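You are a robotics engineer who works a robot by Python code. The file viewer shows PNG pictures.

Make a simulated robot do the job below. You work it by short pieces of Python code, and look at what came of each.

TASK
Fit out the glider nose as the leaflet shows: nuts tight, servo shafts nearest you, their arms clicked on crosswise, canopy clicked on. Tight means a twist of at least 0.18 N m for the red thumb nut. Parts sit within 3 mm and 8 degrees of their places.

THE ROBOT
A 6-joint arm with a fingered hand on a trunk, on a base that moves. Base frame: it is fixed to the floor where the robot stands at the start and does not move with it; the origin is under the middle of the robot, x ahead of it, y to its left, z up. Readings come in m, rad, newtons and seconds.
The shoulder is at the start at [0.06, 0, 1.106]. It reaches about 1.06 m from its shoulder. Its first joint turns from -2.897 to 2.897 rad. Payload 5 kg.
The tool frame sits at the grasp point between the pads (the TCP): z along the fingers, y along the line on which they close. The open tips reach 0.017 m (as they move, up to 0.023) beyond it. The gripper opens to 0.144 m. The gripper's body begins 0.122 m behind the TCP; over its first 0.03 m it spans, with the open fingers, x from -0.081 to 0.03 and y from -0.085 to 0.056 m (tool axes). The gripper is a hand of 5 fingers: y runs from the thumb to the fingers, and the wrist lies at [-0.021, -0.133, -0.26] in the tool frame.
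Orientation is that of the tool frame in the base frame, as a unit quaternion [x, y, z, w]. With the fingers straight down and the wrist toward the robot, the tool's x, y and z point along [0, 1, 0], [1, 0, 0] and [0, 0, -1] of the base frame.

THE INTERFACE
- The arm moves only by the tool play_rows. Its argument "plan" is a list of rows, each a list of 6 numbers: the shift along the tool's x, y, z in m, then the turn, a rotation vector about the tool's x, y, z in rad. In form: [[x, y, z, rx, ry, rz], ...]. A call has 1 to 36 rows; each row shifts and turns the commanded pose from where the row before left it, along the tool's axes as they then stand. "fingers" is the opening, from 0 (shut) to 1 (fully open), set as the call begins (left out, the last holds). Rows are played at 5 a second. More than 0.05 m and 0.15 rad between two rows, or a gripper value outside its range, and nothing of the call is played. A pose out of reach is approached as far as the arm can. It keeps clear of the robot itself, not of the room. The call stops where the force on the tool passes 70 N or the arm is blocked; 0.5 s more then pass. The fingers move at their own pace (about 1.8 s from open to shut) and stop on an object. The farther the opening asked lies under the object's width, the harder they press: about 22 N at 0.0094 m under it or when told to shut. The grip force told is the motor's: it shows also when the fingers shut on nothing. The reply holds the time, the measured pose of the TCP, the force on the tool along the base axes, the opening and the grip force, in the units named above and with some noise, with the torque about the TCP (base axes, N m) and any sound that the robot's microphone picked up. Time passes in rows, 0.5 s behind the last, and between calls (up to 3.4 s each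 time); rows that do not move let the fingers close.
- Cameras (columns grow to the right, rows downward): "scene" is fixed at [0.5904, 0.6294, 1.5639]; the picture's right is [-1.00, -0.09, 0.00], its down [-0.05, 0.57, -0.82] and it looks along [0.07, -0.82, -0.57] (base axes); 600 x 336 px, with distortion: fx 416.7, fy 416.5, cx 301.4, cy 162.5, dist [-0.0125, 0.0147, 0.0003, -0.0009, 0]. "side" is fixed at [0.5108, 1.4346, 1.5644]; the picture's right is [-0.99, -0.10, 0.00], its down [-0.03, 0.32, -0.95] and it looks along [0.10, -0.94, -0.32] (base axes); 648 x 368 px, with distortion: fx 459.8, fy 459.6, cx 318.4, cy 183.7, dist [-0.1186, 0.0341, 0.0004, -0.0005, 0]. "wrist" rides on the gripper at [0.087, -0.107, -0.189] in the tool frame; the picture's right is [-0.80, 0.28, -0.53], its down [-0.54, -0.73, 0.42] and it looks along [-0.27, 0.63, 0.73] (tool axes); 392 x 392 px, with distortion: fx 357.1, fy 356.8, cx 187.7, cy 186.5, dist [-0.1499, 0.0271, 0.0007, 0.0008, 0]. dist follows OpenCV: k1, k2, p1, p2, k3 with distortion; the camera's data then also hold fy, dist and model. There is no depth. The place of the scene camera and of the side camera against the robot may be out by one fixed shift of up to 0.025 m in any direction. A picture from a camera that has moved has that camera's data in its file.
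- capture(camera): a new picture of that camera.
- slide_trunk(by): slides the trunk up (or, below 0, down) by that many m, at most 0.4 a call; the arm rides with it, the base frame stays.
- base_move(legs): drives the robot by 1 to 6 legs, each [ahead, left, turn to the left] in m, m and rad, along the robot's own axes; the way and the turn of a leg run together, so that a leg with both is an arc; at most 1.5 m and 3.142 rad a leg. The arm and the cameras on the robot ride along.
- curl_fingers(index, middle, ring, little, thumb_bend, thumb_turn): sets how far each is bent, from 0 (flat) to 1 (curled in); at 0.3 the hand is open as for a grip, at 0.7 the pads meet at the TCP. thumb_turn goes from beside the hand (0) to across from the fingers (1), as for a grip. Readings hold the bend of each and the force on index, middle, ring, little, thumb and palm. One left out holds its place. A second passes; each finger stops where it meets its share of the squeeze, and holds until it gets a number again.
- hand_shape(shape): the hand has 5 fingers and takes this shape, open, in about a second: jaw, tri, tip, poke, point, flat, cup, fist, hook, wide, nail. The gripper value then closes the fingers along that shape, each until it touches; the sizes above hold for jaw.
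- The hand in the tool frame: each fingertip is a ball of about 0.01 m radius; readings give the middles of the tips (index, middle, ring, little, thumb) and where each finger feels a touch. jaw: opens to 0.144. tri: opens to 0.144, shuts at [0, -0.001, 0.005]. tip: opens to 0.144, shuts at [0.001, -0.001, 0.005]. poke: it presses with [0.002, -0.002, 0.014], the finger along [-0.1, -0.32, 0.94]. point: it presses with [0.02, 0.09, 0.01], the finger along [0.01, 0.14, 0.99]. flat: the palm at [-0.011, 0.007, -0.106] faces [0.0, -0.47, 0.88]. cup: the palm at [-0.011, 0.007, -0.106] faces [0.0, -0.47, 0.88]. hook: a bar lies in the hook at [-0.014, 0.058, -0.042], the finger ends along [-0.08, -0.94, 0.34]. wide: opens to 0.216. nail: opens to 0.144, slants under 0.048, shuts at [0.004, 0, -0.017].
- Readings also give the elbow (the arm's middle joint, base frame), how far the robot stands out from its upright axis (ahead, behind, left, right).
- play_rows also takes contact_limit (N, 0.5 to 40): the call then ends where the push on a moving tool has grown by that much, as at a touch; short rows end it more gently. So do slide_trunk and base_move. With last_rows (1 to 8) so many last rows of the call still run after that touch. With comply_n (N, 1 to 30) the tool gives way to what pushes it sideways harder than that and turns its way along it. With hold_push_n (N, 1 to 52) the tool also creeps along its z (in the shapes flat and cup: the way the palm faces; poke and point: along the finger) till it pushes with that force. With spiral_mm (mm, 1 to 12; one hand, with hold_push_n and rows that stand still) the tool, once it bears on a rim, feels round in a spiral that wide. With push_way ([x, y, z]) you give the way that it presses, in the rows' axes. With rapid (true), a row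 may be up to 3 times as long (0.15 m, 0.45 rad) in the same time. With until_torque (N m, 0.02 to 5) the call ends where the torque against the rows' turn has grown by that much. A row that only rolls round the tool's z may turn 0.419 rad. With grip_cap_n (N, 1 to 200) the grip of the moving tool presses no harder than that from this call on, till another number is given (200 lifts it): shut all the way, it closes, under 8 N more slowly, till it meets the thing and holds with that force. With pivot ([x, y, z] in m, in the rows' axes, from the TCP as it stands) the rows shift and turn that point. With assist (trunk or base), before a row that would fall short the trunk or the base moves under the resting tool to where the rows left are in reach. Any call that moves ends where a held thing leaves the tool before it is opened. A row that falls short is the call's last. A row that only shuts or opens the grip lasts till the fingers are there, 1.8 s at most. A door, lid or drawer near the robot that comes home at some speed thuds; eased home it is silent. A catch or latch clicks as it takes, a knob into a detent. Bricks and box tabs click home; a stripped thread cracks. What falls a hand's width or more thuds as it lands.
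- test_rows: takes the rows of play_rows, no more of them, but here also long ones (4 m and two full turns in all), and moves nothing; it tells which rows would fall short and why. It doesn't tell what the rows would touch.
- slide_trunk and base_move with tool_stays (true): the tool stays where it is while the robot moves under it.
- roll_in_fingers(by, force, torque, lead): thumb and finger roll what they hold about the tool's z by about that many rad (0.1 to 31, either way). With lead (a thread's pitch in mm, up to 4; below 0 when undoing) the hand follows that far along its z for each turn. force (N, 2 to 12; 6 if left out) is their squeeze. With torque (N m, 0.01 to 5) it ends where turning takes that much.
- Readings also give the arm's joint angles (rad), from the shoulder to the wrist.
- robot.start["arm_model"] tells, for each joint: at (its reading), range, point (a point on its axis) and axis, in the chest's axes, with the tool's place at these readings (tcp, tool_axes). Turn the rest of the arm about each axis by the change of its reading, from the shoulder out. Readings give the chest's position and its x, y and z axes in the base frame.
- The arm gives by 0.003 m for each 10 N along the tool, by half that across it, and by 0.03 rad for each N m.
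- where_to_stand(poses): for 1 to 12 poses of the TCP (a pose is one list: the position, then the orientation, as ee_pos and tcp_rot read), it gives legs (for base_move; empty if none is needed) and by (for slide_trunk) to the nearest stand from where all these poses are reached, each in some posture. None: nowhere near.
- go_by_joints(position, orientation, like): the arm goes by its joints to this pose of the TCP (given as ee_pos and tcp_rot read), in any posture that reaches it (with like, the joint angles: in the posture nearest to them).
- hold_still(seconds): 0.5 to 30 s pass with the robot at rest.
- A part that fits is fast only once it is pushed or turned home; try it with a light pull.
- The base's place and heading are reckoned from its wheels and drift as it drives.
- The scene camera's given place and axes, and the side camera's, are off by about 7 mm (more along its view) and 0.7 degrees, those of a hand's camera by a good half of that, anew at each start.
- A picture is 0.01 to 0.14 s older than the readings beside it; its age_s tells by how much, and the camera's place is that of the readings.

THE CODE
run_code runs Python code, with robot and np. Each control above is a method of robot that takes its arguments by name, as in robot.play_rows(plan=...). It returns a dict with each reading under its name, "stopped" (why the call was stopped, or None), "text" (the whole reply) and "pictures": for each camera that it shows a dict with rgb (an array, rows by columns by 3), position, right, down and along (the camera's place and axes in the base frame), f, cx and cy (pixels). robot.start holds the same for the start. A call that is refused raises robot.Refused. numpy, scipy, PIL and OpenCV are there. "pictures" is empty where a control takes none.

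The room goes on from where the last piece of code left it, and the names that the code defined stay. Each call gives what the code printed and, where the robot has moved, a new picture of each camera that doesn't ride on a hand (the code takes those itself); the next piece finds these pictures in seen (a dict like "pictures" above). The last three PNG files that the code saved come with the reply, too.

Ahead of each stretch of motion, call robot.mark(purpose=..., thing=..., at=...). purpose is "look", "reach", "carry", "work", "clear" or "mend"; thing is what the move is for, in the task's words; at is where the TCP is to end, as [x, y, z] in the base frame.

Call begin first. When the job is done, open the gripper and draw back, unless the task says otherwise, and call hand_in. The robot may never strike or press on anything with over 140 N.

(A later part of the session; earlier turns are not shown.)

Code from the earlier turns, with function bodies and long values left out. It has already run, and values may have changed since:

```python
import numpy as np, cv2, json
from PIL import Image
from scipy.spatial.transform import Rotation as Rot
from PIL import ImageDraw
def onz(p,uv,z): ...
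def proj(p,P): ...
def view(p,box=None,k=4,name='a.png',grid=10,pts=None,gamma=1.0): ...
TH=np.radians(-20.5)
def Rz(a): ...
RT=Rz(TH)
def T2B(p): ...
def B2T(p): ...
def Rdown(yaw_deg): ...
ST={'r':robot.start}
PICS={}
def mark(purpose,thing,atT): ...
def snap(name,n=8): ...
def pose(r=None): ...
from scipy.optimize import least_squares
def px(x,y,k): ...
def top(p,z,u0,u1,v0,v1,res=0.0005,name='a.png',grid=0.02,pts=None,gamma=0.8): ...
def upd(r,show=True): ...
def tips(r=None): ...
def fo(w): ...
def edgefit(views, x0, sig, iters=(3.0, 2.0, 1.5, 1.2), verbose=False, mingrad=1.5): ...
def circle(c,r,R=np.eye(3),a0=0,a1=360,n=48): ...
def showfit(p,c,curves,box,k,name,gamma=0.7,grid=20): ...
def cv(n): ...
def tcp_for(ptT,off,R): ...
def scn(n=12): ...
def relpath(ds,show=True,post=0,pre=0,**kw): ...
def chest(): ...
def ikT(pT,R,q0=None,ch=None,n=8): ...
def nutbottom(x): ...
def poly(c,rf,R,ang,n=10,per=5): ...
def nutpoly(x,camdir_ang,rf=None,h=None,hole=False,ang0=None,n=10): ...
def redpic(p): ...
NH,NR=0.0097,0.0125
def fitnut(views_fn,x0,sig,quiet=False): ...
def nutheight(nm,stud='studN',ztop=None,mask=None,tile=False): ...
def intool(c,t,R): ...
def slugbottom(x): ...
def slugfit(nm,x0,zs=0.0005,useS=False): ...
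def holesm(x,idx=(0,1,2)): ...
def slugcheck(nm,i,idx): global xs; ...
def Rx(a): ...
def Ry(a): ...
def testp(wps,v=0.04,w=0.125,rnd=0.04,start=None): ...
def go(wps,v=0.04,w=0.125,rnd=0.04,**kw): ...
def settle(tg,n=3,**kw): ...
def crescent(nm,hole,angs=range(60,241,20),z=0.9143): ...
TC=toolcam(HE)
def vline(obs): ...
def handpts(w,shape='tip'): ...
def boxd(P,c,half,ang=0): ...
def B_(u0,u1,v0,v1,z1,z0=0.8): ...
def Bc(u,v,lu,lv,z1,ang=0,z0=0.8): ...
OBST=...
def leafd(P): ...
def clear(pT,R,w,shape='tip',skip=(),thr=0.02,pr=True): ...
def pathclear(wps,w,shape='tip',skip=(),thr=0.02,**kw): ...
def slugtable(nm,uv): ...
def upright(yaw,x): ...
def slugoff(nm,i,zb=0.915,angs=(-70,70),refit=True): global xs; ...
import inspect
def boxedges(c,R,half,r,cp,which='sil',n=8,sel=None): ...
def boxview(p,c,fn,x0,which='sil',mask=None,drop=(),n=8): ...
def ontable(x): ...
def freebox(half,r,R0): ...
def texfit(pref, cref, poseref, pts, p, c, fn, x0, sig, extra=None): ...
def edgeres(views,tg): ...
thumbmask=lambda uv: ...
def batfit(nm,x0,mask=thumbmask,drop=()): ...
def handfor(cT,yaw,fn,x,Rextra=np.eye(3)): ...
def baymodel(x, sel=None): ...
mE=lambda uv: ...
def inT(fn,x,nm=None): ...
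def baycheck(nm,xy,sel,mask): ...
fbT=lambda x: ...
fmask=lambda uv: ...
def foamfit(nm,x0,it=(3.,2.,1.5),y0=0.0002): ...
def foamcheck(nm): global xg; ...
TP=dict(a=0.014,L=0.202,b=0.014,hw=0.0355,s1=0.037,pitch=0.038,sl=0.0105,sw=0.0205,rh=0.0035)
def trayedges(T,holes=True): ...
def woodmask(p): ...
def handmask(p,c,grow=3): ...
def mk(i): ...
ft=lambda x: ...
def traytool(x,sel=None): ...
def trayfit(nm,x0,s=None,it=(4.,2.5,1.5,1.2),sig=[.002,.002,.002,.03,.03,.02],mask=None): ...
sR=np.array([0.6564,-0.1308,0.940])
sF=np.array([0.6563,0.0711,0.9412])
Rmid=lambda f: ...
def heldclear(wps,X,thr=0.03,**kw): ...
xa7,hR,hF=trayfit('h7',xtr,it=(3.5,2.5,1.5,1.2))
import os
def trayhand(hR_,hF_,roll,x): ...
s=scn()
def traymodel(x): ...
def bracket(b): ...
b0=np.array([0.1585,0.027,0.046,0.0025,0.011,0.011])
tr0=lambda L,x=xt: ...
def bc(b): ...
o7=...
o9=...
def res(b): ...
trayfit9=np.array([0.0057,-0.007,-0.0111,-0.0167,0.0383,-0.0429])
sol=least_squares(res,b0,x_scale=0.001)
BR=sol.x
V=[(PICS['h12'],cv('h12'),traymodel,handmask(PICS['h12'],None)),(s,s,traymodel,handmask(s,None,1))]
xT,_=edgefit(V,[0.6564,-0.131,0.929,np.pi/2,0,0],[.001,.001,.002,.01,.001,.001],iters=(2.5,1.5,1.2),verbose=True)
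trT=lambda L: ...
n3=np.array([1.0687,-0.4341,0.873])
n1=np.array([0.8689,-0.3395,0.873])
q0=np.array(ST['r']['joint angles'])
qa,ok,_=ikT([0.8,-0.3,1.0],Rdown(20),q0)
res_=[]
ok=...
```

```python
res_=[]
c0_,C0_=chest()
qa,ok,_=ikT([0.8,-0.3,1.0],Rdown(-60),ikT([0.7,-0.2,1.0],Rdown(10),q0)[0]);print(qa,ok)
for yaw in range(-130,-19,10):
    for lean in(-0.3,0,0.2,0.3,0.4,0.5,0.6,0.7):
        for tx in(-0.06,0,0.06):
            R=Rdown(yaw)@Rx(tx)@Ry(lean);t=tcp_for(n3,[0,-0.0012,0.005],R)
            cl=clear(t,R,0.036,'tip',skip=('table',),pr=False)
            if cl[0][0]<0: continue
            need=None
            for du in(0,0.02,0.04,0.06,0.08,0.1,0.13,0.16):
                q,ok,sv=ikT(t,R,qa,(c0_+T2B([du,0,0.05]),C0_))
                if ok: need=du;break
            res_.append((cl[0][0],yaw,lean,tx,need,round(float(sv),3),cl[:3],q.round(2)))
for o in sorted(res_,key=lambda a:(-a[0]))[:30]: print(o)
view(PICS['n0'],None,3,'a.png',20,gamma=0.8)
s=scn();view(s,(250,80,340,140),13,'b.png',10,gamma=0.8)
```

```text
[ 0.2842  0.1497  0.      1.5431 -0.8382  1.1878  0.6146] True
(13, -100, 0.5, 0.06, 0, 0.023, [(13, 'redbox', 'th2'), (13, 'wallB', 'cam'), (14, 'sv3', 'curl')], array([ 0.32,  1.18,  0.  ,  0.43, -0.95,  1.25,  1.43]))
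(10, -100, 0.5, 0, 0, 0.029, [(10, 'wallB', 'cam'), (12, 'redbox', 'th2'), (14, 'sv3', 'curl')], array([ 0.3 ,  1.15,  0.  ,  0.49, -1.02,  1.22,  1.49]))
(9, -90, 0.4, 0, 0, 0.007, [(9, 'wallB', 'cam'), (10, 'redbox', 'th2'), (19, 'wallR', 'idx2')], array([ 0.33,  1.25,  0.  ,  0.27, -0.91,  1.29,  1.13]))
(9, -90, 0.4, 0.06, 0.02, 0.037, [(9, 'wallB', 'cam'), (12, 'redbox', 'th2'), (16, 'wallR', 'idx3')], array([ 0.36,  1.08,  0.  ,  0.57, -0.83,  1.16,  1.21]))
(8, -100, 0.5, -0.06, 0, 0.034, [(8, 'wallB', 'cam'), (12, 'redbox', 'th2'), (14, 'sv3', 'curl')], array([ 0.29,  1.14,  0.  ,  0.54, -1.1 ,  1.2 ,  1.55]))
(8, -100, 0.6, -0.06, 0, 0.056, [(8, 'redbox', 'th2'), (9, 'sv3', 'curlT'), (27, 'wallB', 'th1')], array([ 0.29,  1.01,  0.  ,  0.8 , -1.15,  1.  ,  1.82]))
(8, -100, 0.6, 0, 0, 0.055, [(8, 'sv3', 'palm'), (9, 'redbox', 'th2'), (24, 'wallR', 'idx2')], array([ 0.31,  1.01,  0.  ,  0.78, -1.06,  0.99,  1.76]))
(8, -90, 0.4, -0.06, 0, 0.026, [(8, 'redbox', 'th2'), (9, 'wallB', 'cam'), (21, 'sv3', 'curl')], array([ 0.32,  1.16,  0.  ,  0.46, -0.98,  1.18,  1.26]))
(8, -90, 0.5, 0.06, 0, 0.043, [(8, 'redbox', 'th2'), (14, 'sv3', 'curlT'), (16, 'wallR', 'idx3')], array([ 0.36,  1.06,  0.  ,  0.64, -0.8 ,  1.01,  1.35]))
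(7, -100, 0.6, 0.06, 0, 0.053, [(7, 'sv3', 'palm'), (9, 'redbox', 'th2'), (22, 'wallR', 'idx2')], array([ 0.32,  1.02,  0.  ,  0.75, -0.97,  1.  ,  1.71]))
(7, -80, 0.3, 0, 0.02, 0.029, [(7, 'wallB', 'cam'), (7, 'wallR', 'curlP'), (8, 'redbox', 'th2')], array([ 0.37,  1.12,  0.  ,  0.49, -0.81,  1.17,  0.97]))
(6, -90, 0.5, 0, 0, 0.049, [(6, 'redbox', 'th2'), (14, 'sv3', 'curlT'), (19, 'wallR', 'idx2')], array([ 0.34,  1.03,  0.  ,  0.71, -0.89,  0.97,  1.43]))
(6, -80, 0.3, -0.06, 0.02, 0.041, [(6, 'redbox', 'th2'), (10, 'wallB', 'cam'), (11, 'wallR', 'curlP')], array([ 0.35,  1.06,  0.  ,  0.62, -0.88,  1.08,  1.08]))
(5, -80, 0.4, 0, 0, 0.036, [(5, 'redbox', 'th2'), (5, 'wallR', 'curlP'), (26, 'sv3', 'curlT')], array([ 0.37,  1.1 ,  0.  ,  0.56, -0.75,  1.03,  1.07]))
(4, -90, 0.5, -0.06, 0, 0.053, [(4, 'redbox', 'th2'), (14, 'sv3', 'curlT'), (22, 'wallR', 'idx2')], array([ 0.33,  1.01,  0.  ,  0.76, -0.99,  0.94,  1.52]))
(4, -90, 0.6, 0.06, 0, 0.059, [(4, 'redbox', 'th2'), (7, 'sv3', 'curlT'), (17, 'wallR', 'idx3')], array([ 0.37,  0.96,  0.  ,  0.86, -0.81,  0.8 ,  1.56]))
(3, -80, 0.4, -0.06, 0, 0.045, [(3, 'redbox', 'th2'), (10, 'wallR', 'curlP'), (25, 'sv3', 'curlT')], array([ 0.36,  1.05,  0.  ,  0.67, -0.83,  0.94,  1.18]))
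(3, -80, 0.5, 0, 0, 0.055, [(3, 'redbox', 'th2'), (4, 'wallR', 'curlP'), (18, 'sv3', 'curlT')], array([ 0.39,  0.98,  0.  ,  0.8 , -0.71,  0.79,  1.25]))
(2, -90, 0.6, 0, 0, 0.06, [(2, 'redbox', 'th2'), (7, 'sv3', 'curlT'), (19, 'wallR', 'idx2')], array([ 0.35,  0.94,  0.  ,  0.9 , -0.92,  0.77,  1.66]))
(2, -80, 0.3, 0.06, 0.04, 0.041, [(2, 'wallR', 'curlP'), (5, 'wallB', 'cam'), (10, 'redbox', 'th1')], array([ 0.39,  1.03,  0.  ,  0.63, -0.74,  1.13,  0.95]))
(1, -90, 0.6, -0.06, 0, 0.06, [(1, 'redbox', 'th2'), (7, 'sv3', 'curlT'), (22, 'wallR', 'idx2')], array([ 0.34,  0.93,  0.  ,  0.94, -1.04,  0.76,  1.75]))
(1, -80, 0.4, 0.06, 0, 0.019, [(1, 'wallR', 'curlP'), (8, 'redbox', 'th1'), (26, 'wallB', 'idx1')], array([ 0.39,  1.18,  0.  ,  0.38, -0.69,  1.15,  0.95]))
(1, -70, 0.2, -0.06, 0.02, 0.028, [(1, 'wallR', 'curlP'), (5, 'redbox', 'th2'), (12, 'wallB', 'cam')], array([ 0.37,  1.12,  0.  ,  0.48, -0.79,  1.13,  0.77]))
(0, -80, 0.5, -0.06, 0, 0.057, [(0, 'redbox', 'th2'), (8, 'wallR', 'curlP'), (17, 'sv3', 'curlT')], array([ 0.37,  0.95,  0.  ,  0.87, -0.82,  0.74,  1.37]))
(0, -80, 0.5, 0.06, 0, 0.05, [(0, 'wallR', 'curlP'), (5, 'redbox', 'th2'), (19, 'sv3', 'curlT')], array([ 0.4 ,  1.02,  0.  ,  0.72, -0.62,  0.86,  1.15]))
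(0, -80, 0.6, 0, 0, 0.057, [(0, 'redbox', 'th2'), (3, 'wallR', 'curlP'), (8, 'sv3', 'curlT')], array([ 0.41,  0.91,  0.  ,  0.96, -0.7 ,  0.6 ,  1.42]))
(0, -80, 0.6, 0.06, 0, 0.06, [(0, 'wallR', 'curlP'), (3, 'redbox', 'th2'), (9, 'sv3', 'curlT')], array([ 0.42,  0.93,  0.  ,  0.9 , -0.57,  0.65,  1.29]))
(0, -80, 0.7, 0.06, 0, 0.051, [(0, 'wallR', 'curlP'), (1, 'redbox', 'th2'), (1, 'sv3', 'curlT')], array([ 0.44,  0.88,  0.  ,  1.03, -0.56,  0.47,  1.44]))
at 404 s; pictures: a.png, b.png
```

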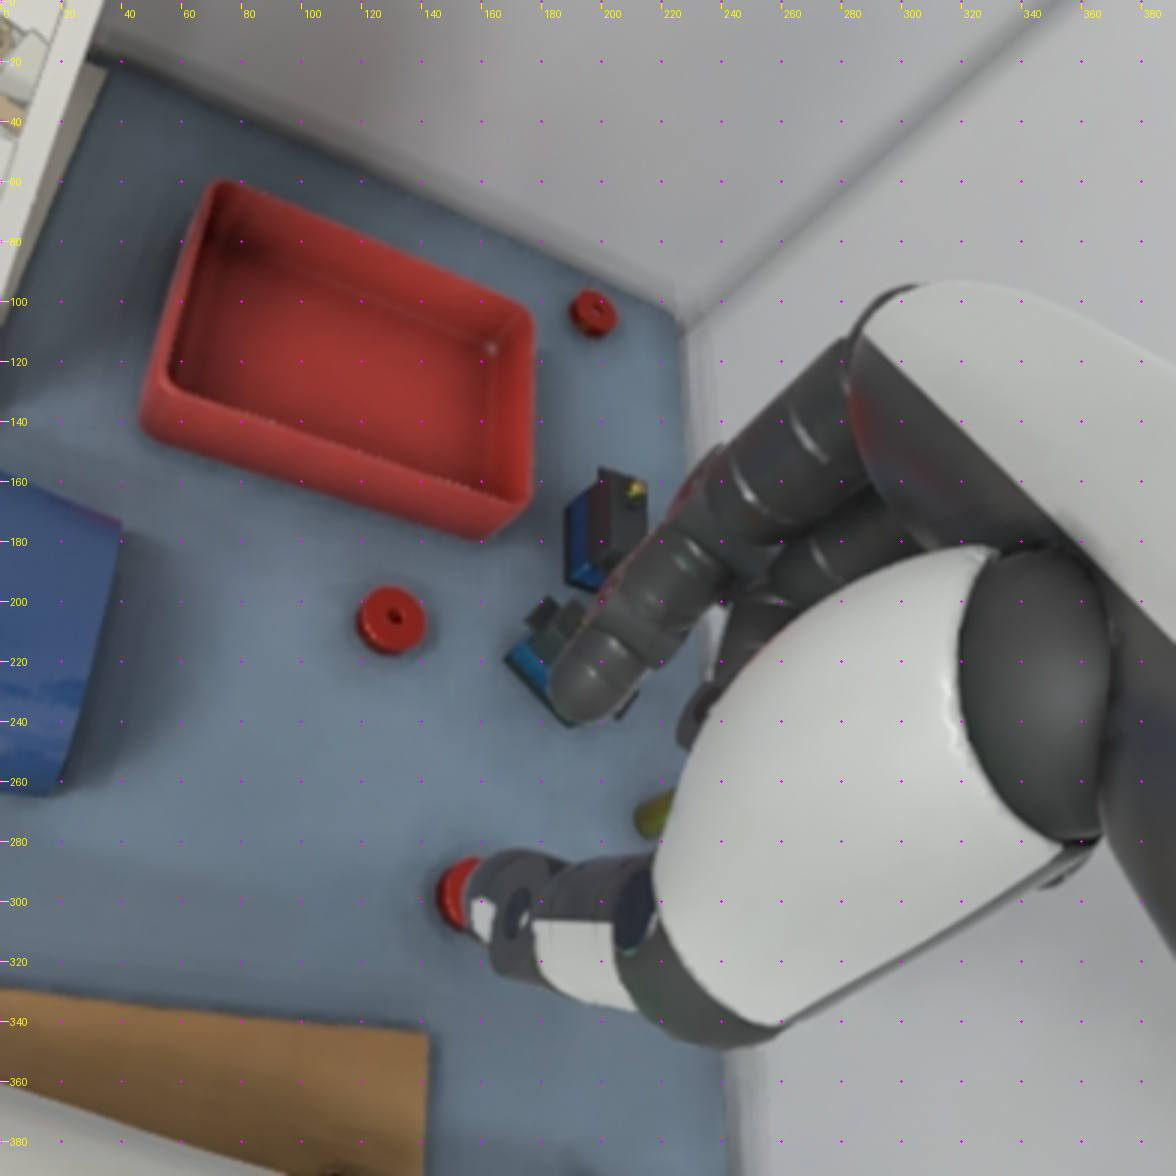

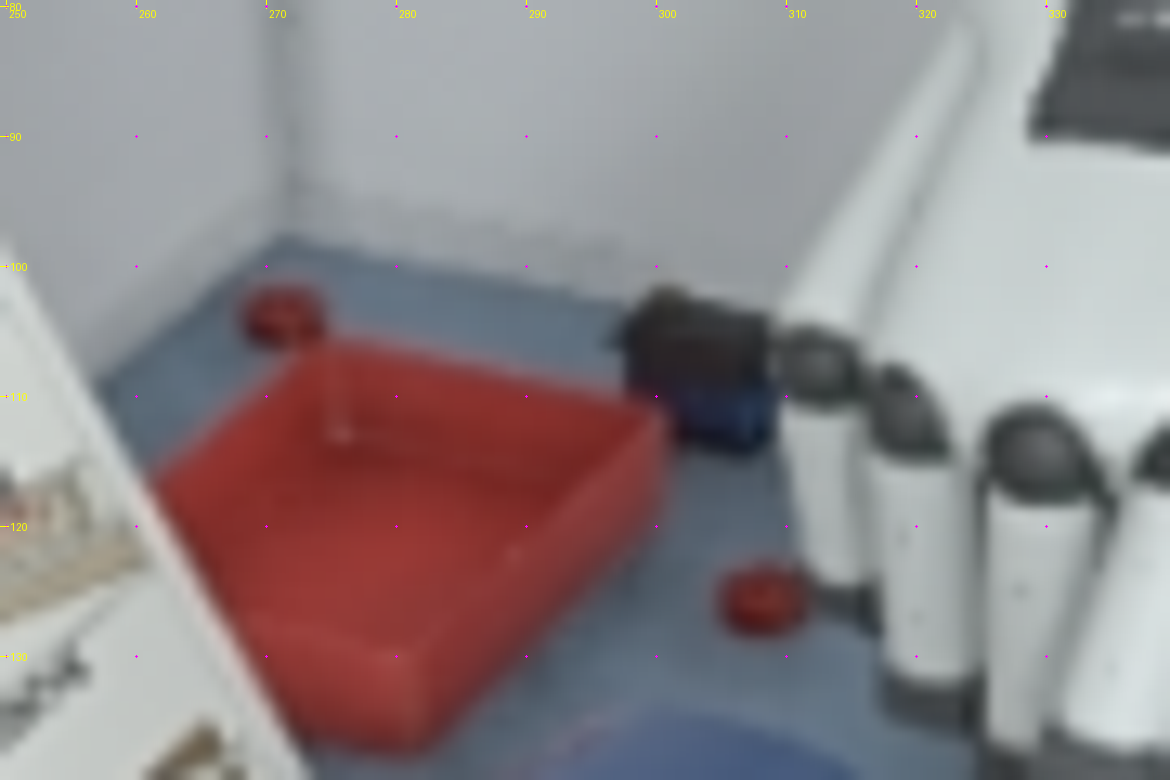

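```python
def seenin(P,maxd=0.5):
    o=[]
    for n in PICS:
        if 'r' in PICS[n]:
            c=cv(n);d=np.linalg.norm(c['position']-T2B(P));q=proj(c,T2B(P))[0]
            if (T2B(P)-c['position'])@c['along']>0.05 and 10<q[0]<382 and 10<q[1]<382 and d<maxd and not(q[0]>240 and q[1]>110 and q[1]<370): o.append((n,q.round(),round(float(d),2)))
    return o
for nm,P in(('sv1',[0.545,-0.10,0.89]),('sv2',[0.864,-0.415,0.89]),('sv3',[0.932,-0.432,0.89])): print(nm,seenin(P))
def crops(items,name,h=40,k=5,cols=3,gamma=0.6):
    T_=[]
    for n,P in items:
        p=PICS[n] if isinstance(n,str) else n;c=cv(n) if isinstance(n,str) else n;q=proj(c,T2B(P))[0].round().astype(int)
        view(p,(q[0]-h,q[1]-h,q[0]+h,q[1]+h),k,'t_.png',20,gamma=gamma);im=Image.open('t_.png');ImageDraw.Draw(im).text((30,30),n if isinstance(n,str) else 'S',fill=(255,0,0));T_.append(np.array(im))
    os.remove('t_.png')
    while len(T_)%cols: T_.append(T_[0]*0)
    Image.fromarray(np.vstack([np.hstack(T_[i:i+cols]) for i in range(0,len(T_),cols)])).save(name)
crops([(n,[0.545,-0.10,0.885]) for n in('h5','h7','h9','h11','h12')]+[(s,[0.545,-0.10,0.885])],'a.png',h=50,k=5)
```

```text
sv1 [('h5', array([ 36., 175.]), 0.29), ('h6', array([ 36., 175.]), 0.29), ('h7', array([ 53., 200.]), 0.31), ('h8', array([ 54., 198.]), 0.31), ('h9', array([ 45., 174.]), 0.29), ('h10', array([ 46., 171.]), 0.29), ('h11', array([ 47., 168.]), 0.28), ('h12', array([ 35., 191.]), 0.32)]
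sv2 [('a1', array([236., 237.]), 0.47), ('a1b', array([236., 237.]), 0.47), ('n0', array([196., 219.]), 0.42), ('n1', array([218., 163.]), 0.31), ('n2', array([212., 171.]), 0.32), ('d1', array([119., 186.]), 0.28), ('d2', array([129., 173.]), 0.26), ('d3', array([168.,  44.]), 0.49), ('d4', array([172.,  42.]), 0.49), ('d5', array([180.,  41.]), 0.49)]
sv3 [('n0', array([206., 173.]), 0.46), ('n1', array([229., 112.]), 0.36), ('n2', array([222., 120.]), 0.37), ('d1', array([151., 139.]), 0.33), ('d2', array([160., 127.]), 0.32)]
at 404 s; pictures: a.png
```

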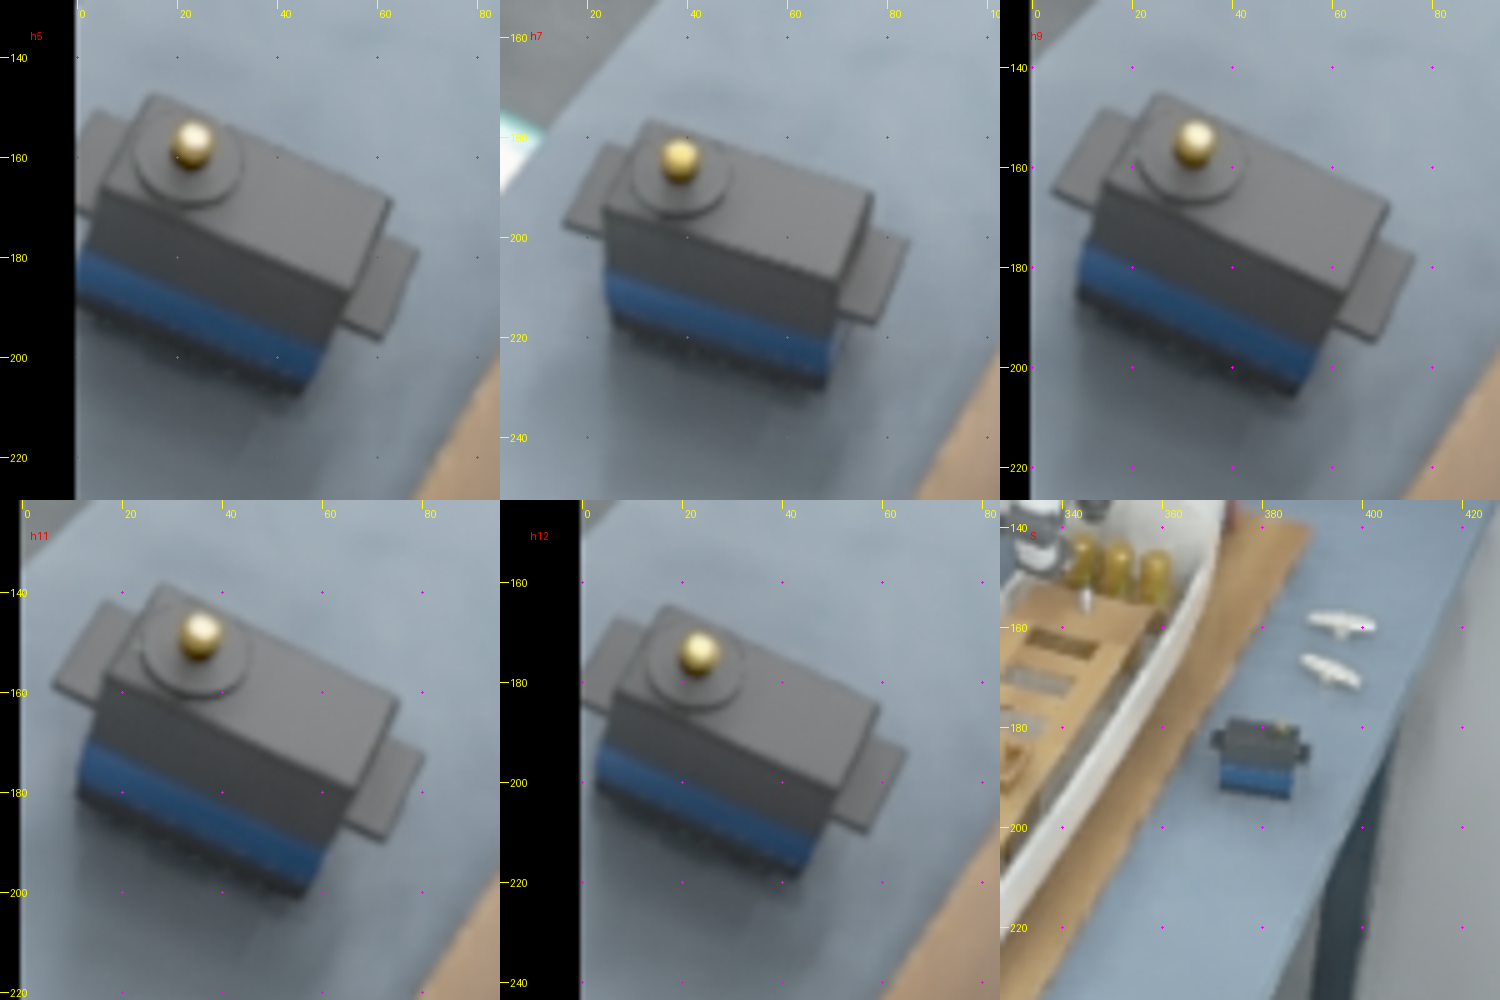

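```python
def svpts(d):
    L,W,H,Lt,Wt,Ht,xs,Hs=d
    return np.array([[L/2,-W/2,H],[-L/2,-W/2,H],[-L/2,W/2,H],[L/2,W/2,H],[-L/2,W/2,0],[L/2,W/2,0],[-Lt/2,-Wt/2,Ht],[-Lt/2,Wt/2,Ht],[Lt/2,-Wt/2,Ht],[Lt/2,Wt/2,Ht],[xs,0,Hs]])
o9=np.array([(1162,90),(1390,203),(1343,293),(1102,178),(1298,398),(1076,298),(1416,255),(1378,343),(1104,107),(1051,190),(1198,135)],float);o9=np.c_[20+(o9[:,0]-1132.5)/5,140+(o9[:,1]-67.5)/5]
o7=np.array([(648,119),(874,192),(838,280),(603,208),(825,392),(612,322),(910,240),(876,326),(605,143),(562,225),(682,155)],float);o7=np.c_[20+(o7[:,0]-587.5)/5,160+(o7[:,1]-37.5)/5]
onT=lambda L,x,z=0.863:(np.array(L)@Rz(x[2]).T+[x[0],x[1],z])@RT.T
def res(y):
    P=onT(svpts(y[3:11]),y[:3]);o=[(proj(cv('h9'),P)-o9).ravel(),(proj(cv('h7'),P)-o7+y[11:13]).ravel(),y[11:13]/1.5]
    return np.concatenate(o)
sol=least_squares(res,[0.545,-0.10,np.pi,0.04,0.02,0.036,0.054,0.018,0.028,0.01,0.041,0,0],x_scale=[.001]*2+[.01]+[.001]*8+[1,1]);print(sol.x,np.abs(sol.fun).max())
SV=sol.x[3:11];sv1=sol.x[:3]
def svedges(d,n=8):
    L,W,H,Lt,Wt,Ht,xs,Hs=d;ln=lambda A,B,n=n:np.linspace(A,B,n+2)[1:-1];E={}
    for sy in(-1,1):
        E['top',sy]=ln([-L/2,sy*W/2,H],[L/2,sy*W/2,H],2*n);E['bot',sy]=ln([-L/2,sy*W/2,0],[L/2,sy*W/2,0],2*n)
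    for sx in(-1,1):
        E['tope',sx]=ln([sx*L/2,-W/2,H],[sx*L/2,W/2,H]);E['bote',sx]=ln([sx*L/2,-W/2,0],[sx*L/2,W/2,0]);E['tabe',sx]=ln([sx*Lt/2,-Wt/2,Ht],[sx*Lt/2,Wt/2,Ht])
        for sy in(-1,1):
            E['vert',sx,sy]=ln([sx*L/2,sy*W/2,0],[sx*L/2,sy*W/2,Ht-0.004]);E['tabs',sx,sy]=ln([sx*L/2,sy*Wt/2,Ht],[sx*Lt/2,sy*Wt/2,Ht],4)
    E['shaft']=circle([xs,0,Hs],0.0028,n=10)
    return E
showfit(s,s,[onT(L,sv1) for L in svedges(SV).values()],(360,168,400,202),22,'a.png',0.6)
crops([(n,[0.864,-0.415,0.885]) for n in('n1','d1','d2')]+[(n,[0.932,-0.432,0.885]) for n in('n0','d1','d2')],'b.png',h=50,k=5)
```

```text
[ 0.5414 -0.0995  3.3061  0.0386  0.0184  0.0366  0.0535  0.0176  0.0265
  0.01    0.0438  1.1175  1.5674] 1.0449307617396695
at 404 s; pictures: a.png, b.png
```

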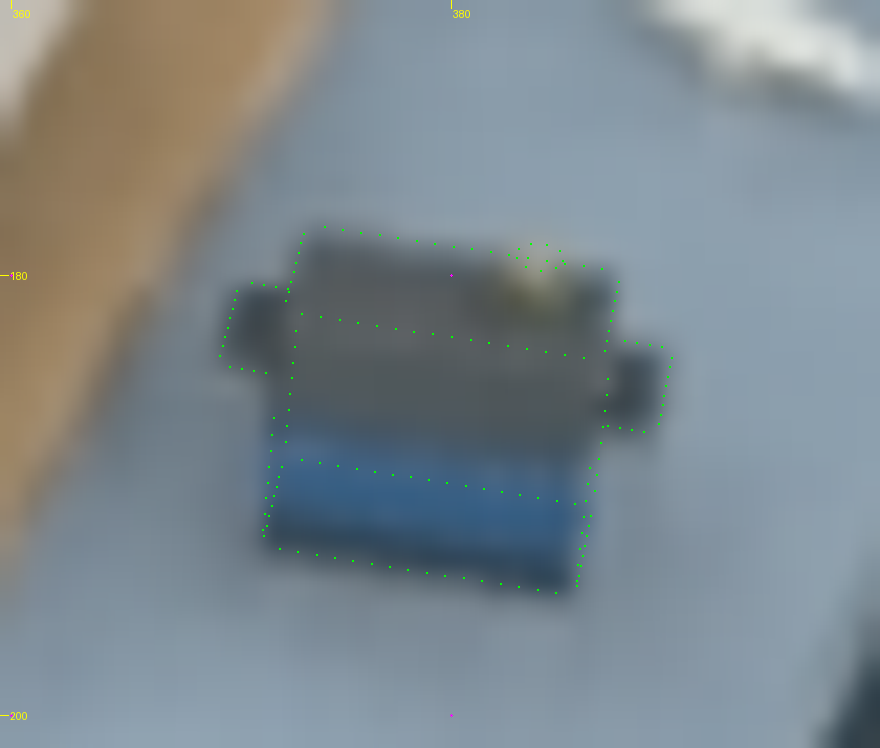

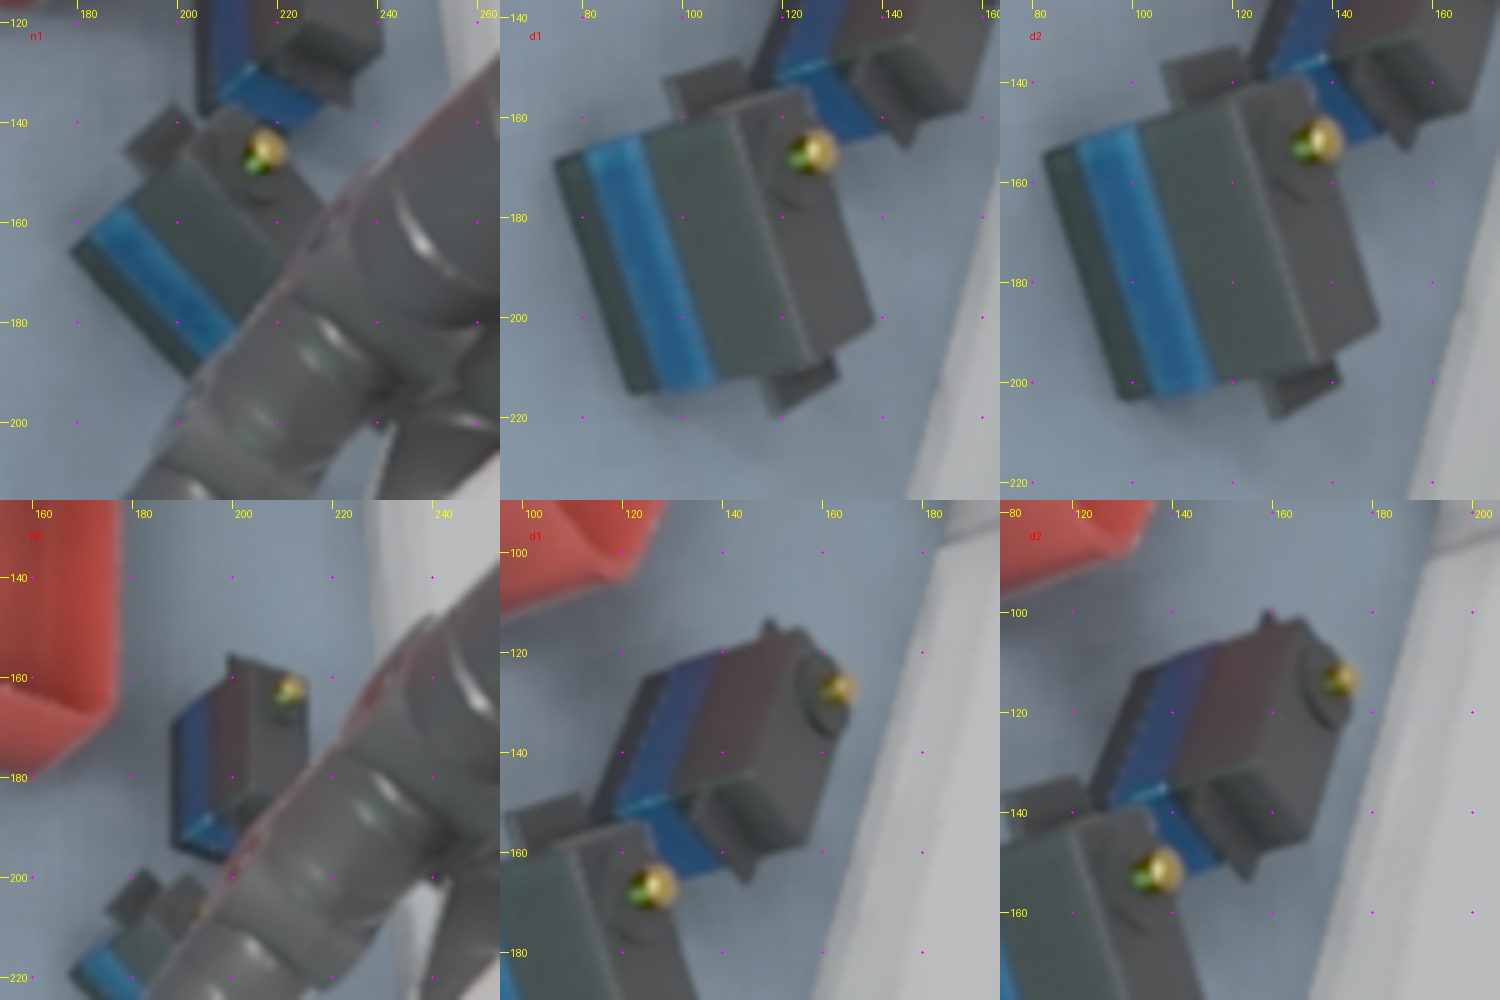

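```python
c=cv('d1');P=svpts(SV)
o2=np.array([(727,100),(803,88),(812,367),(875,322),(553,160),(628,396),(820,150)],float);o2=np.c_[80+(o2[:,0]-582.5)/5,140+(o2[:,1]-17.5)/5]
sol=least_squares(lambda y:(proj(c,onT(P[[3,0,2,1,5,4,10]],y))-o2).ravel(),[0.864,-0.415,0.9]);sv2=sol.x;print(sv2,np.degrees(sv2[2]),sol.fun.round(1))
o3=np.array([(647,675),(590,812),(788,630),(757,768),(808,843),(843,687)],float);o3=np.c_[100+(o3[:,0]-522.5)/5,100+(o3[:,1]-552.5)/5]
sol=least_squares(lambda y:(proj(c,onT(P[[5,4,3,2,1,10]],y))-o3).ravel(),[0.932,-0.432,0]);sv3=sol.x;print(sv3,np.degrees(sv3[2]),sol.fun.round(1))
for k,x in(('sv1',sv1),('sv2',sv2),('sv3',sv3)):
    OBST[k]=Bc(x[0],x[1],0.039,0.019,0.8995,np.degrees(x[2]));OBST[k+'t']=Bc(x[0],x[1],0.054,0.018,0.8895,np.degrees(x[2]));OBST[k+'s']=Bc(x[0]+0.01*np.cos(x[2]),x[1]+0.01*np.sin(x[2]),0.006,0.006,0.906)
res_=[]
for yaw in range(-120,51,10):
    for lean in(-0.3,-0.15,0,0.15):
        R=Rdown(yaw)@Ry(lean);t=tcp_for(n1,[0,-0.0012,0.005],R)
        cl=clear(t,R,0.036,'tip',skip=('table',),pr=False);res_.append((cl[0][0],yaw,lean,cl[:3]))
for o in sorted(res_,key=lambda a:(-a[0]))[:14]: print(o)
for o in res_:
    if o[2]==0: print(o)
top('n0',0.897,0.86,1.12,-0.52,-0.2,0.0003,'a.png',0.02)
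```

```text
[ 0.8628 -0.4103  0.9285] 53.19828570477487 [ 0.6  1.8 -0.1 -0.6 -0.5 -0.9  0.1  0.6 -0.7 -0.2 -0.2 -0.2  0.8 -0.5]
[ 0.929  -0.4281 -0.0065] -0.3696151822862249 [-0.6 -0.2 -1.4  1.3  2.9 -1.4 -1.3  0.7 -0.2  0.1  1.5 -0.8]
(20, 50, -0.3, [(20, 'redbox', 'idx1'), (21, 'sv2t', 'th1'), (22, 'wallR', 'wrist')])
(14, -120, 0.15, [(14, 'sv2', 'idx1'), (15, 'sv2t', 'idx1'), (19, 'sv2s', 'idx2')])
(14, 40, -0.3, [(14, 'redbox', 'idx1'), (26, 'sv2t', 'th1'), (28, 'sv2', 'th1')])
(11, 40, -0.15, [(11, 'redbox', 'idx2'), (15, 'wallR', 'wrist'), (26, 'sv2t', 'th1')])
(10, -60, -0.15, [(10, 'redbox', 'idx2'), (12, 'sv2t', 'idx1'), (14, 'sv2s', 'curl')])
(9, -120, 0, [(9, 'sv2', 'idx2'), (12, 'sv2t', 'idx1'), (14, 'sv2s', 'idx2')])
(9, -60, 0, [(9, 'sv2s', 'curl'), (11, 'sv2t', 'idx1'), (12, 'sv2', 'curl')])
(9, -50, 0, [(9, 'redbox', 'idx2'), (9, 'sv2s', 'curl'), (15, 'sv2', 'curl')])
(8, -70, -0.3, [(8, 'sv2t', 'idx1'), (11, 'redbox', 'idx2'), (15, 'leaflet', 'cam')])
(7, -110, 0.15, [(7, 'sv2', 'idx2'), (8, 'sv2t', 'idx1'), (12, 'sv2s', 'idx2')])
(7, -70, -0.15, [(7, 'sv2t', 'idx1'), (10, 'sv2s', 'curl'), (13, 'sv2', 'curl')])
(7, 30, -0.3, [(7, 'redbox', 'idx2'), (30, 'sv2t', 'th1'), (32, 'sv2', 'th1')])
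(6, -60, -0.3, [(6, 'redbox', 'idx2'), (12, 'sv2t', 'idx1'), (19, 'sv2', 'idx1')])
(6, 30, -0.15, [(6, 'redbox', 'idx2'), (30, 'sv2t', 'th1'), (32, 'sv2', 'th1')])
(9, -120, 0, [(9, 'sv2', 'idx2'), (12, 'sv2t', 'idx1'), (14, 'sv2s', 'idx2')])
(2, -110, 0, [(2, 'sv2', 'idx2'), (5, 'sv2t', 'idx1'), (7, 'sv2s', 'idx2')])
(-3, -100, 0, [(-3, 'sv2', 'idx2'), (-1, 'sv2t', 'idx1'), (4, 'sv2s', 'idx2')])
(-4, -90, 0, [(-4, 'sv2t', 'idx1'), (-1, 'sv2', 'idx2'), (4, 'sv2s', 'idx2')])
(-1, -80, 0, [(-1, 'sv2t', 'idx1'), (4, 'sv2', 'idx2'), (7, 'sv2s', 'curl')])
(4, -70, 0, [(4, 'sv2t', 'idx1'), (6, 'sv2s', 'curl'), (10, 'sv2', 'curl')])
(9, -60, 0, [(9, 'sv2s', 'curl'), (11, 'sv2t', 'idx1'), (12, 'sv2', 'curl')])
(9, -50, 0, [(9, 'redbox', 'idx2'), (9, 'sv2s', 'curl'), (15, 'sv2', 'curl')])
(4, -40, 0, [(4, 'redbox', 'idx2'), (10, 'sv2s', 'curl'), (15, 'sv2', 'curl')])
(1, -30, 0, [(1, 'redbox', 'idx2'), (12, 'sv2s', 'curl'), (15, 'sv2', 'curl')])
(-1, -20, 0, [(-1, 'redbox', 'idx2'), (15, 'sv2s', 'curl'), (16, 'sv2', 'curl')])
(-2, -10, 0, [(-2, 'redbox', 'idx2'), (17, 'sv2', 'curl'), (17, 'sv2s', 'curl')])
(-2, 0, 0, [(-2, 'redbox', 'idx1'), (19, 'sv2s', 'curl'), (20, 'sv2', 'curl')])
(-1, 10, 0, [(-1, 'redbox', 'idx2'), (24, 'sv2', 'curl'), (24, 'sv2s', 'curl')])
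(1, 20, 0, [(1, 'redbox', 'idx2'), (21, 'wallR', 'wrist'), (28, 'sv2', 'curl')])
(1, 30, 0, [(1, 'wallR', 'wrist'), (4, 'redbox', 'idx2'), (30, 'sv2t', 'th1')])
(-15, 40, 0, [(-15, 'wallR', 'wrist'), (9, 'redbox', 'idx2'), (25, 'sv2', 'th1')])
(-29, 50, 0, [(-29, 'wallR', 'wrist'), (13, 'redbox', 'curl'), (18, 'sv2', 'th1')])
at 404 s; pictures: a.png
```

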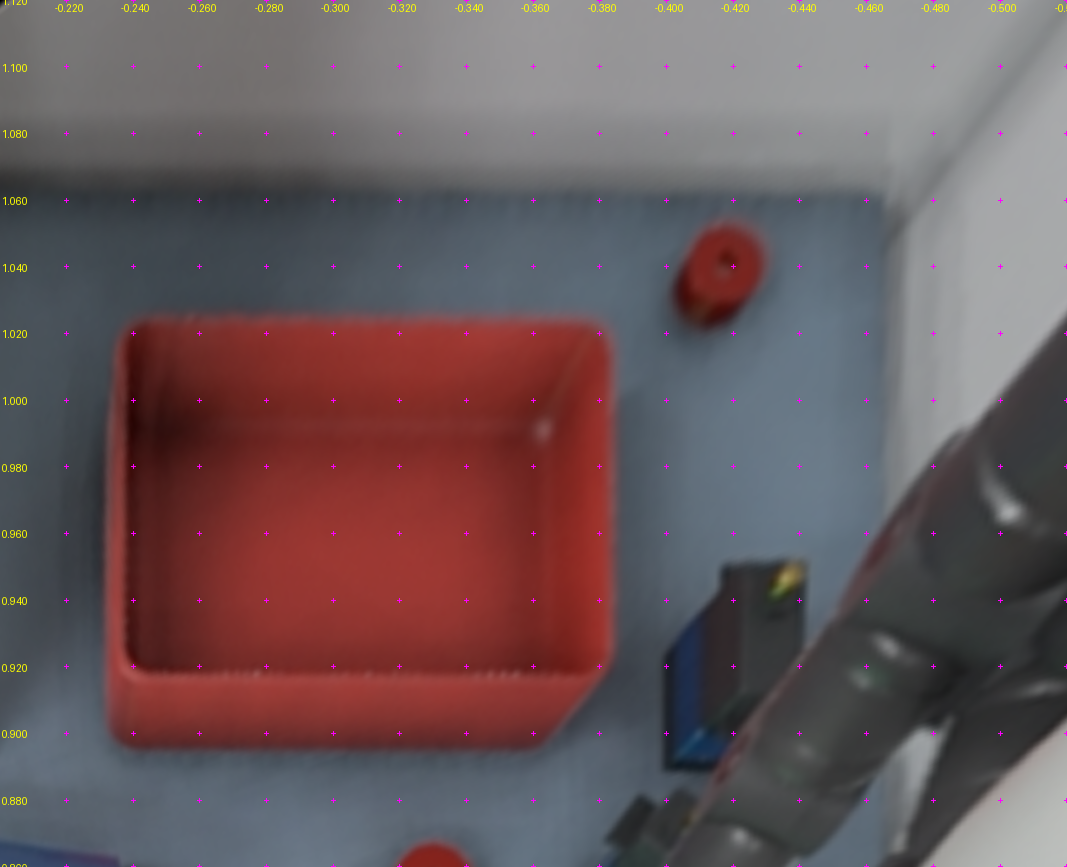

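```python
OBST['redbox']=B_(0.916,1.028,-0.386,-0.234,0.898)
RN=Rdown(50)@Ry(-0.3);tN=tcp_for(n1,[0,-0.0012,0.005],RN);print(tN)
wps=[([0.70,-0.15,0.985],None),(tN+[-0.012,0.014,0.085],RN)]
pathclear(wps,0.039,'nail',thr=0.04);clear(tN+[-0.012,0.014,0.085],RN,0.144,'tip',thr=0.04)
mark('reach','red nut',tN)
r=go(wps,show=False);r=upd(robot.hand_shape(shape='tip'))
wps=[(tN+[-0.004,0.005,0.045],RN),(tN+[0,0,0.022],RN)];pathclear(wps,0.07,'tip',thr=0.04,v=0.01)
r=go(wps,v=0.011,rnd=0.01,fingers=fo(0.038),post=1);tips()
p=snap('i1');view(p,None,3,'a.png',20,gamma=0.7)
```

```text
[ 0.8685 -0.3376  0.8778]
  path clear: [(35, 'hoodR1', 'th1'), (36, 'wallR', 'wrist')]
  clear: [(36, 'wallR', 'wrist')]
t407.3 T [ 0.8584 -0.324   0.9595] yaw 49.9 z [ 0.228 -0.186] F [-0.3 -0.4  0. ] Tq [ 0.01  0.   -0.02] w 0.1352 gf 0.1 ff [0.0, 0.0, 0.1, 0.0, 0.0, 0.0] 
  path clear: [(7, 'redbox', 'idx1'), (21, 'sv2', 'th1'), (22, 'sv2t', 'th1'), (22, 'table', 'idx1'), (22, 'wallR', 'wrist'), (27, 'sv2s', 'th1')]
t409.5 T [ 0.866  -0.3375  0.901 ] yaw 49.9 z [ 0.227 -0.189] F [-0.   0.4  0.8] Tq [ 0.05  0.02 -0.02] w 0.0401 gf 0.0 ff [0.1, 0.1, 0.0, 0.1, 0.0, 0.0] 
tips [0.0003, 0.0276, 0.0052] [0.0007, -0.0309, 0.0043] mid [-0.0121, -0.0049, -0.067]
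at 409 s; pictures: scene, side, a.png
```

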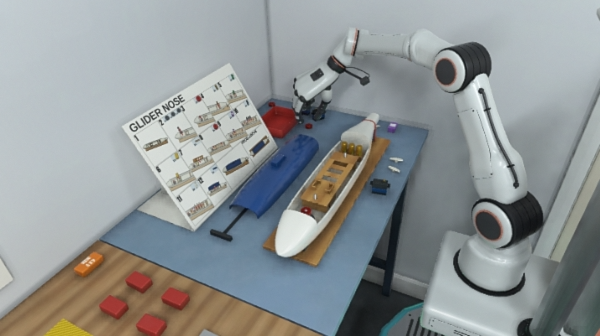

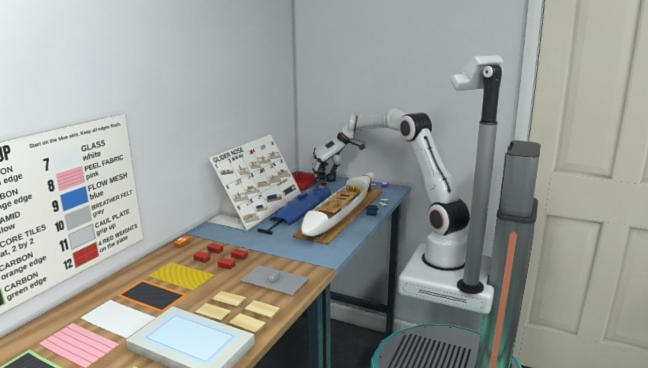

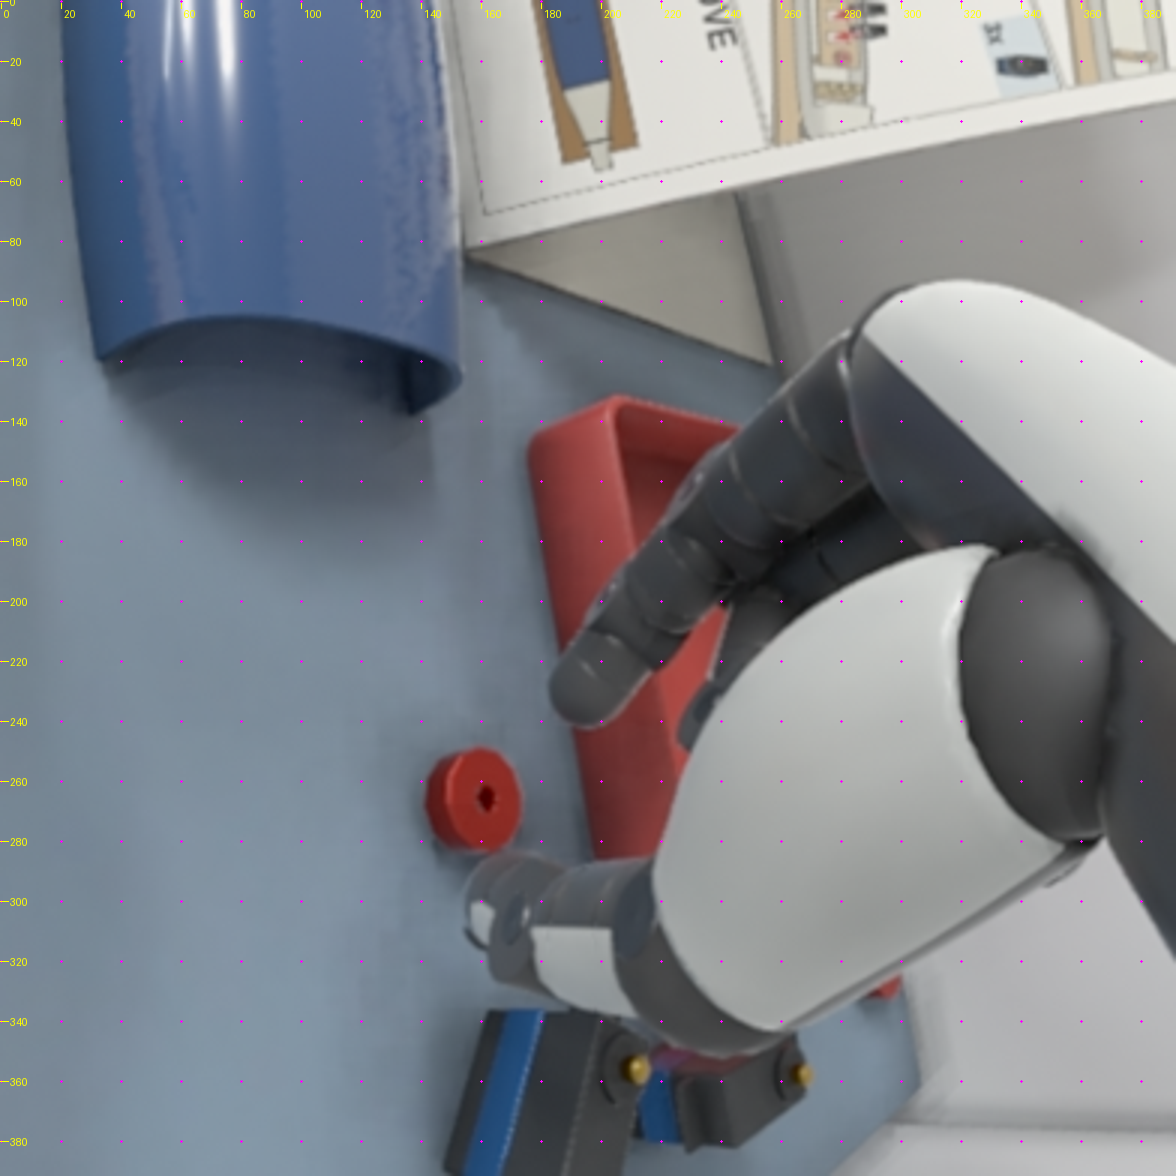

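```python
def prism(c,R,ang,cp,ang0,rf=0.0125,h=0.0100,n=12,hole=0.0031):
    # c top centre, R z up
    T_,an=poly(c,rf,R,ang,n);B_b,_=poly(c-R[:,2]*h,rf,R,ang,n);an=an-ang+ang0
    d=(cp-c)@R;ca=np.arctan2(d[1],d[0]);near=np.cos(an-ca)>0.25;far=np.cos(an-ca)<0.05
    return [t for t,f in zip(T_,far) if f]+[b for b,f in zip(B_b,near) if f]+([circle(c,hole,R,n=16)] if hole else [])
def fitprism(p,c,fn,x0,sig,mask=None,ia=-1):
    best=None
    for a in np.arange(0,30,6):
        y=np.array(x0,float);y[ia]=np.radians(a);cp0=c['position'];c0,R0_=fn(y)
        d=(cp0-c0)@R0_
        m=lambda x,a0=y[ia],d=d:prism(*fn(x),x[ia],fn(x)[0]+fn(x)[1]@d,a0)
        vs=[(p,c,m,mask)];x,tg=edgefit(vs,y,sig)
        t,n,ok=tg[0];e=np.abs(((proj(c,np.vstack(m(x)))-t)*n).sum(1))[ok];sc=np.mean(np.minimum(e,0.6))
        if best is None or sc<best[0]: best=(sc,x,m)
    print('nut',best[1],'score',round(best[0],3));return best[1],best[2]
def nuttable(nm,uv0,z=0.8733,mask=None):
    return fitprism(PICS[nm],cv(nm),lambda x:(T2B([x[0],x[1],x[2]]),Rz(TH)),[uv0[0],uv0[1],z,0],[.003,.003,.0001,.3],mask)
c=cv('i1');g=B2T(onz(c,px(487,798,3),0.8733));print(g)
xn,m=nuttable('i1',g);showfit(p,c,m(xn),(130,235,190,295),14,'a.png')
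print('facet normals at',np.degrees(xn[3])%30)
```

```text
[ 0.8683 -0.3396  0.8733]
nut [ 0.8685 -0.3396  0.8733  0.2121] score 0.312
facet normals at 12.152119036083809
at 409 s; pictures: a.png
```

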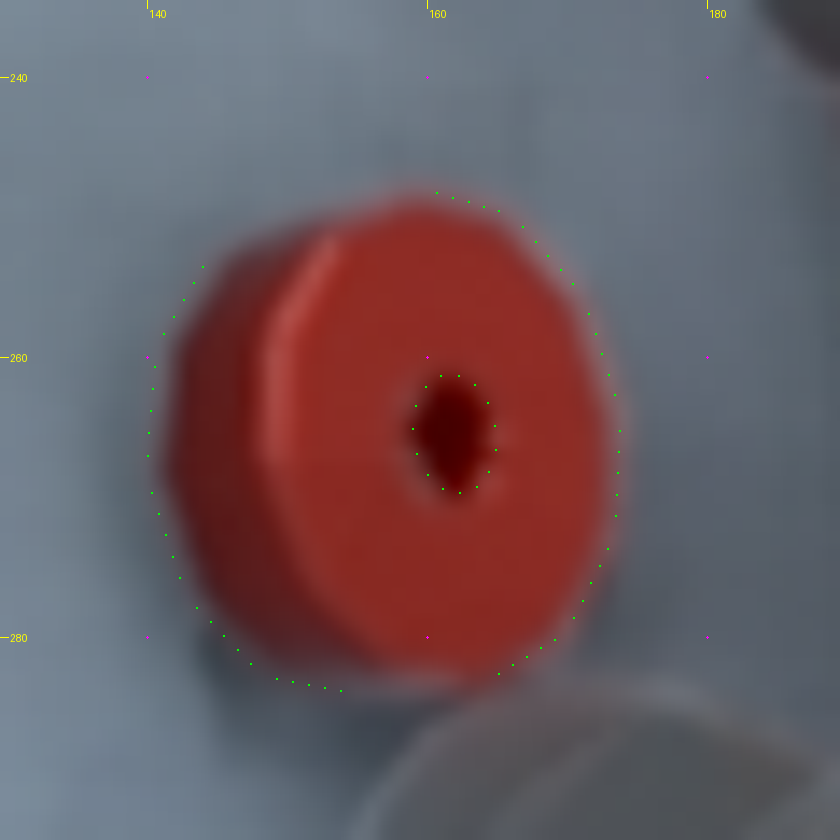

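```python
def nutpick(uv,R,cap_=8,ztouch=0.8785,lift=True):
    t=tcp_for([uv[0],uv[1],0],[0.0003,-0.0012,0.005],R);p0=B2T(pose()[0]);e=t[:2]-p0[:2];dz=ztouch+0.005-p0[2];n=max(2,int(np.ceil(-dz/0.005)))
    r=relpath([[e[0]*.5,e[1]*.5,dz/n]]*2+[[0,0,dz/n]]*(n-2)+[[0,0,-0.002]]*5,contact_limit=3);tips()
    r=upd(robot.play_rows(plan=[[0.]*6]*2,hold_push_n=3))
    r=upd(robot.play_rows(plan=[[0.]*6]*6,hold_push_n=3,fingers=0.0,grip_cap_n=cap_));tips()
    return r
r=nutpick(xn,RN)
mark('carry','red nut',[0.6564,-0.1308,0.946])
r=relpath([[0,0,0.004],[0,0,0.006],[0,0,0.008]]);tips()
p=snap('i2');pp,RR=pose();RN0=RR.T@Rz(TH)
fnut=lambda x:(np.array(x[:3]),RN0@Rot.from_rotvec([x[3],x[4],0]).as_matrix())
x0=np.r_[RR.T@(T2B([xn[0],xn[1],0.8733+0.017])-pp),0,0,0];print(x0)
view(p,(140,215,220,305),11,'a.png',10,gamma=0.7)
```

```text
t411.8 T [ 0.8702 -0.3396  0.8789] yaw 49.9 z [ 0.227 -0.189] F [0.2 0.5 2. ] Tq [-0.01 -0.07  0.  ] w 0.039 gf 0.1 ff [0.8, 0.0, 0.0, 0.0, 0.3, 0.0] STOP:stopped in row 9: the force on the tool changed by as much as was asked; the commanded pose now lies on the row's line, as far along as the tool got
    ['touch: [[0.0043, 0.0318, 0.0181], -, -, -, -]', "stopped in row 9: the force on the tool changed by as much as was asked; the commanded pose now lies on the row's line, as far along as the tool got"]
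tips [-0.0003, 0.0278, 0.0057] [-0.0004, -0.0305, 0.0044] mid [-0.0121, -0.0049, -0.067]
t412.3 T [ 0.8704 -0.339   0.8787] yaw 49.9 z [ 0.227 -0.189] F [-0.6 -0.6  2.8] Tq [-0.02  0.    0.03] w 0.0379 gf 0.0 ff [0.9, 0.0, 0.0, 0.1, 1.7, 0.1] 
    ['mean force: [-0.52, 0.02, 1.31]', 'touch: [[0.0037, 0.0307, 0.0176], -, -, -, [0.0049, -0.0352, 0.0177]]']
t414.0 T [ 0.8712 -0.3385  0.8793] yaw 49.8 z [ 0.231 -0.188] F [1.4 0.7 3.6] Tq [ 0.   -0.04  0.02] w 0.0182 gf 8.1 ff [10.5, 0.1, 0.0, 0.1, 7.3, 0.0] 
    ['mean force: [1.18, 0.46, 3.18]', 'touch: [[0.0029, 0.0131, 0.0084], -, -, -, [0.0011, -0.0153, 0.0072]]']
tips [0.0009, 0.0174, 0.0057] [0.0004, -0.0231, 0.0042] mid [-0.0124, -0.0056, -0.0764]
t415.3 T [ 0.8702 -0.3383  0.8958] yaw 49.9 z [ 0.227 -0.19 ] F [-0.1 -0.3 -0.1] Tq [ 0.01 -0.01 -0.01] w 0.0178 gf 3.5 ff [3.5, 0.1, 0.0, 0.0, 3.5, 0.0] 
    ['touch: [[0.0024, 0.0107, 0.006], -, -, -, [0.0021, -0.0137, 0.008]]']
tips [0.0007, 0.0175, 0.0061] [0.0004, -0.0229, 0.0041] mid [-0.0116, -0.0046, -0.079]
[ 0.0021 -0.0021  0.0051  0.      0.      0.    ]
at 415 s; pictures: scene, side, a.png
```

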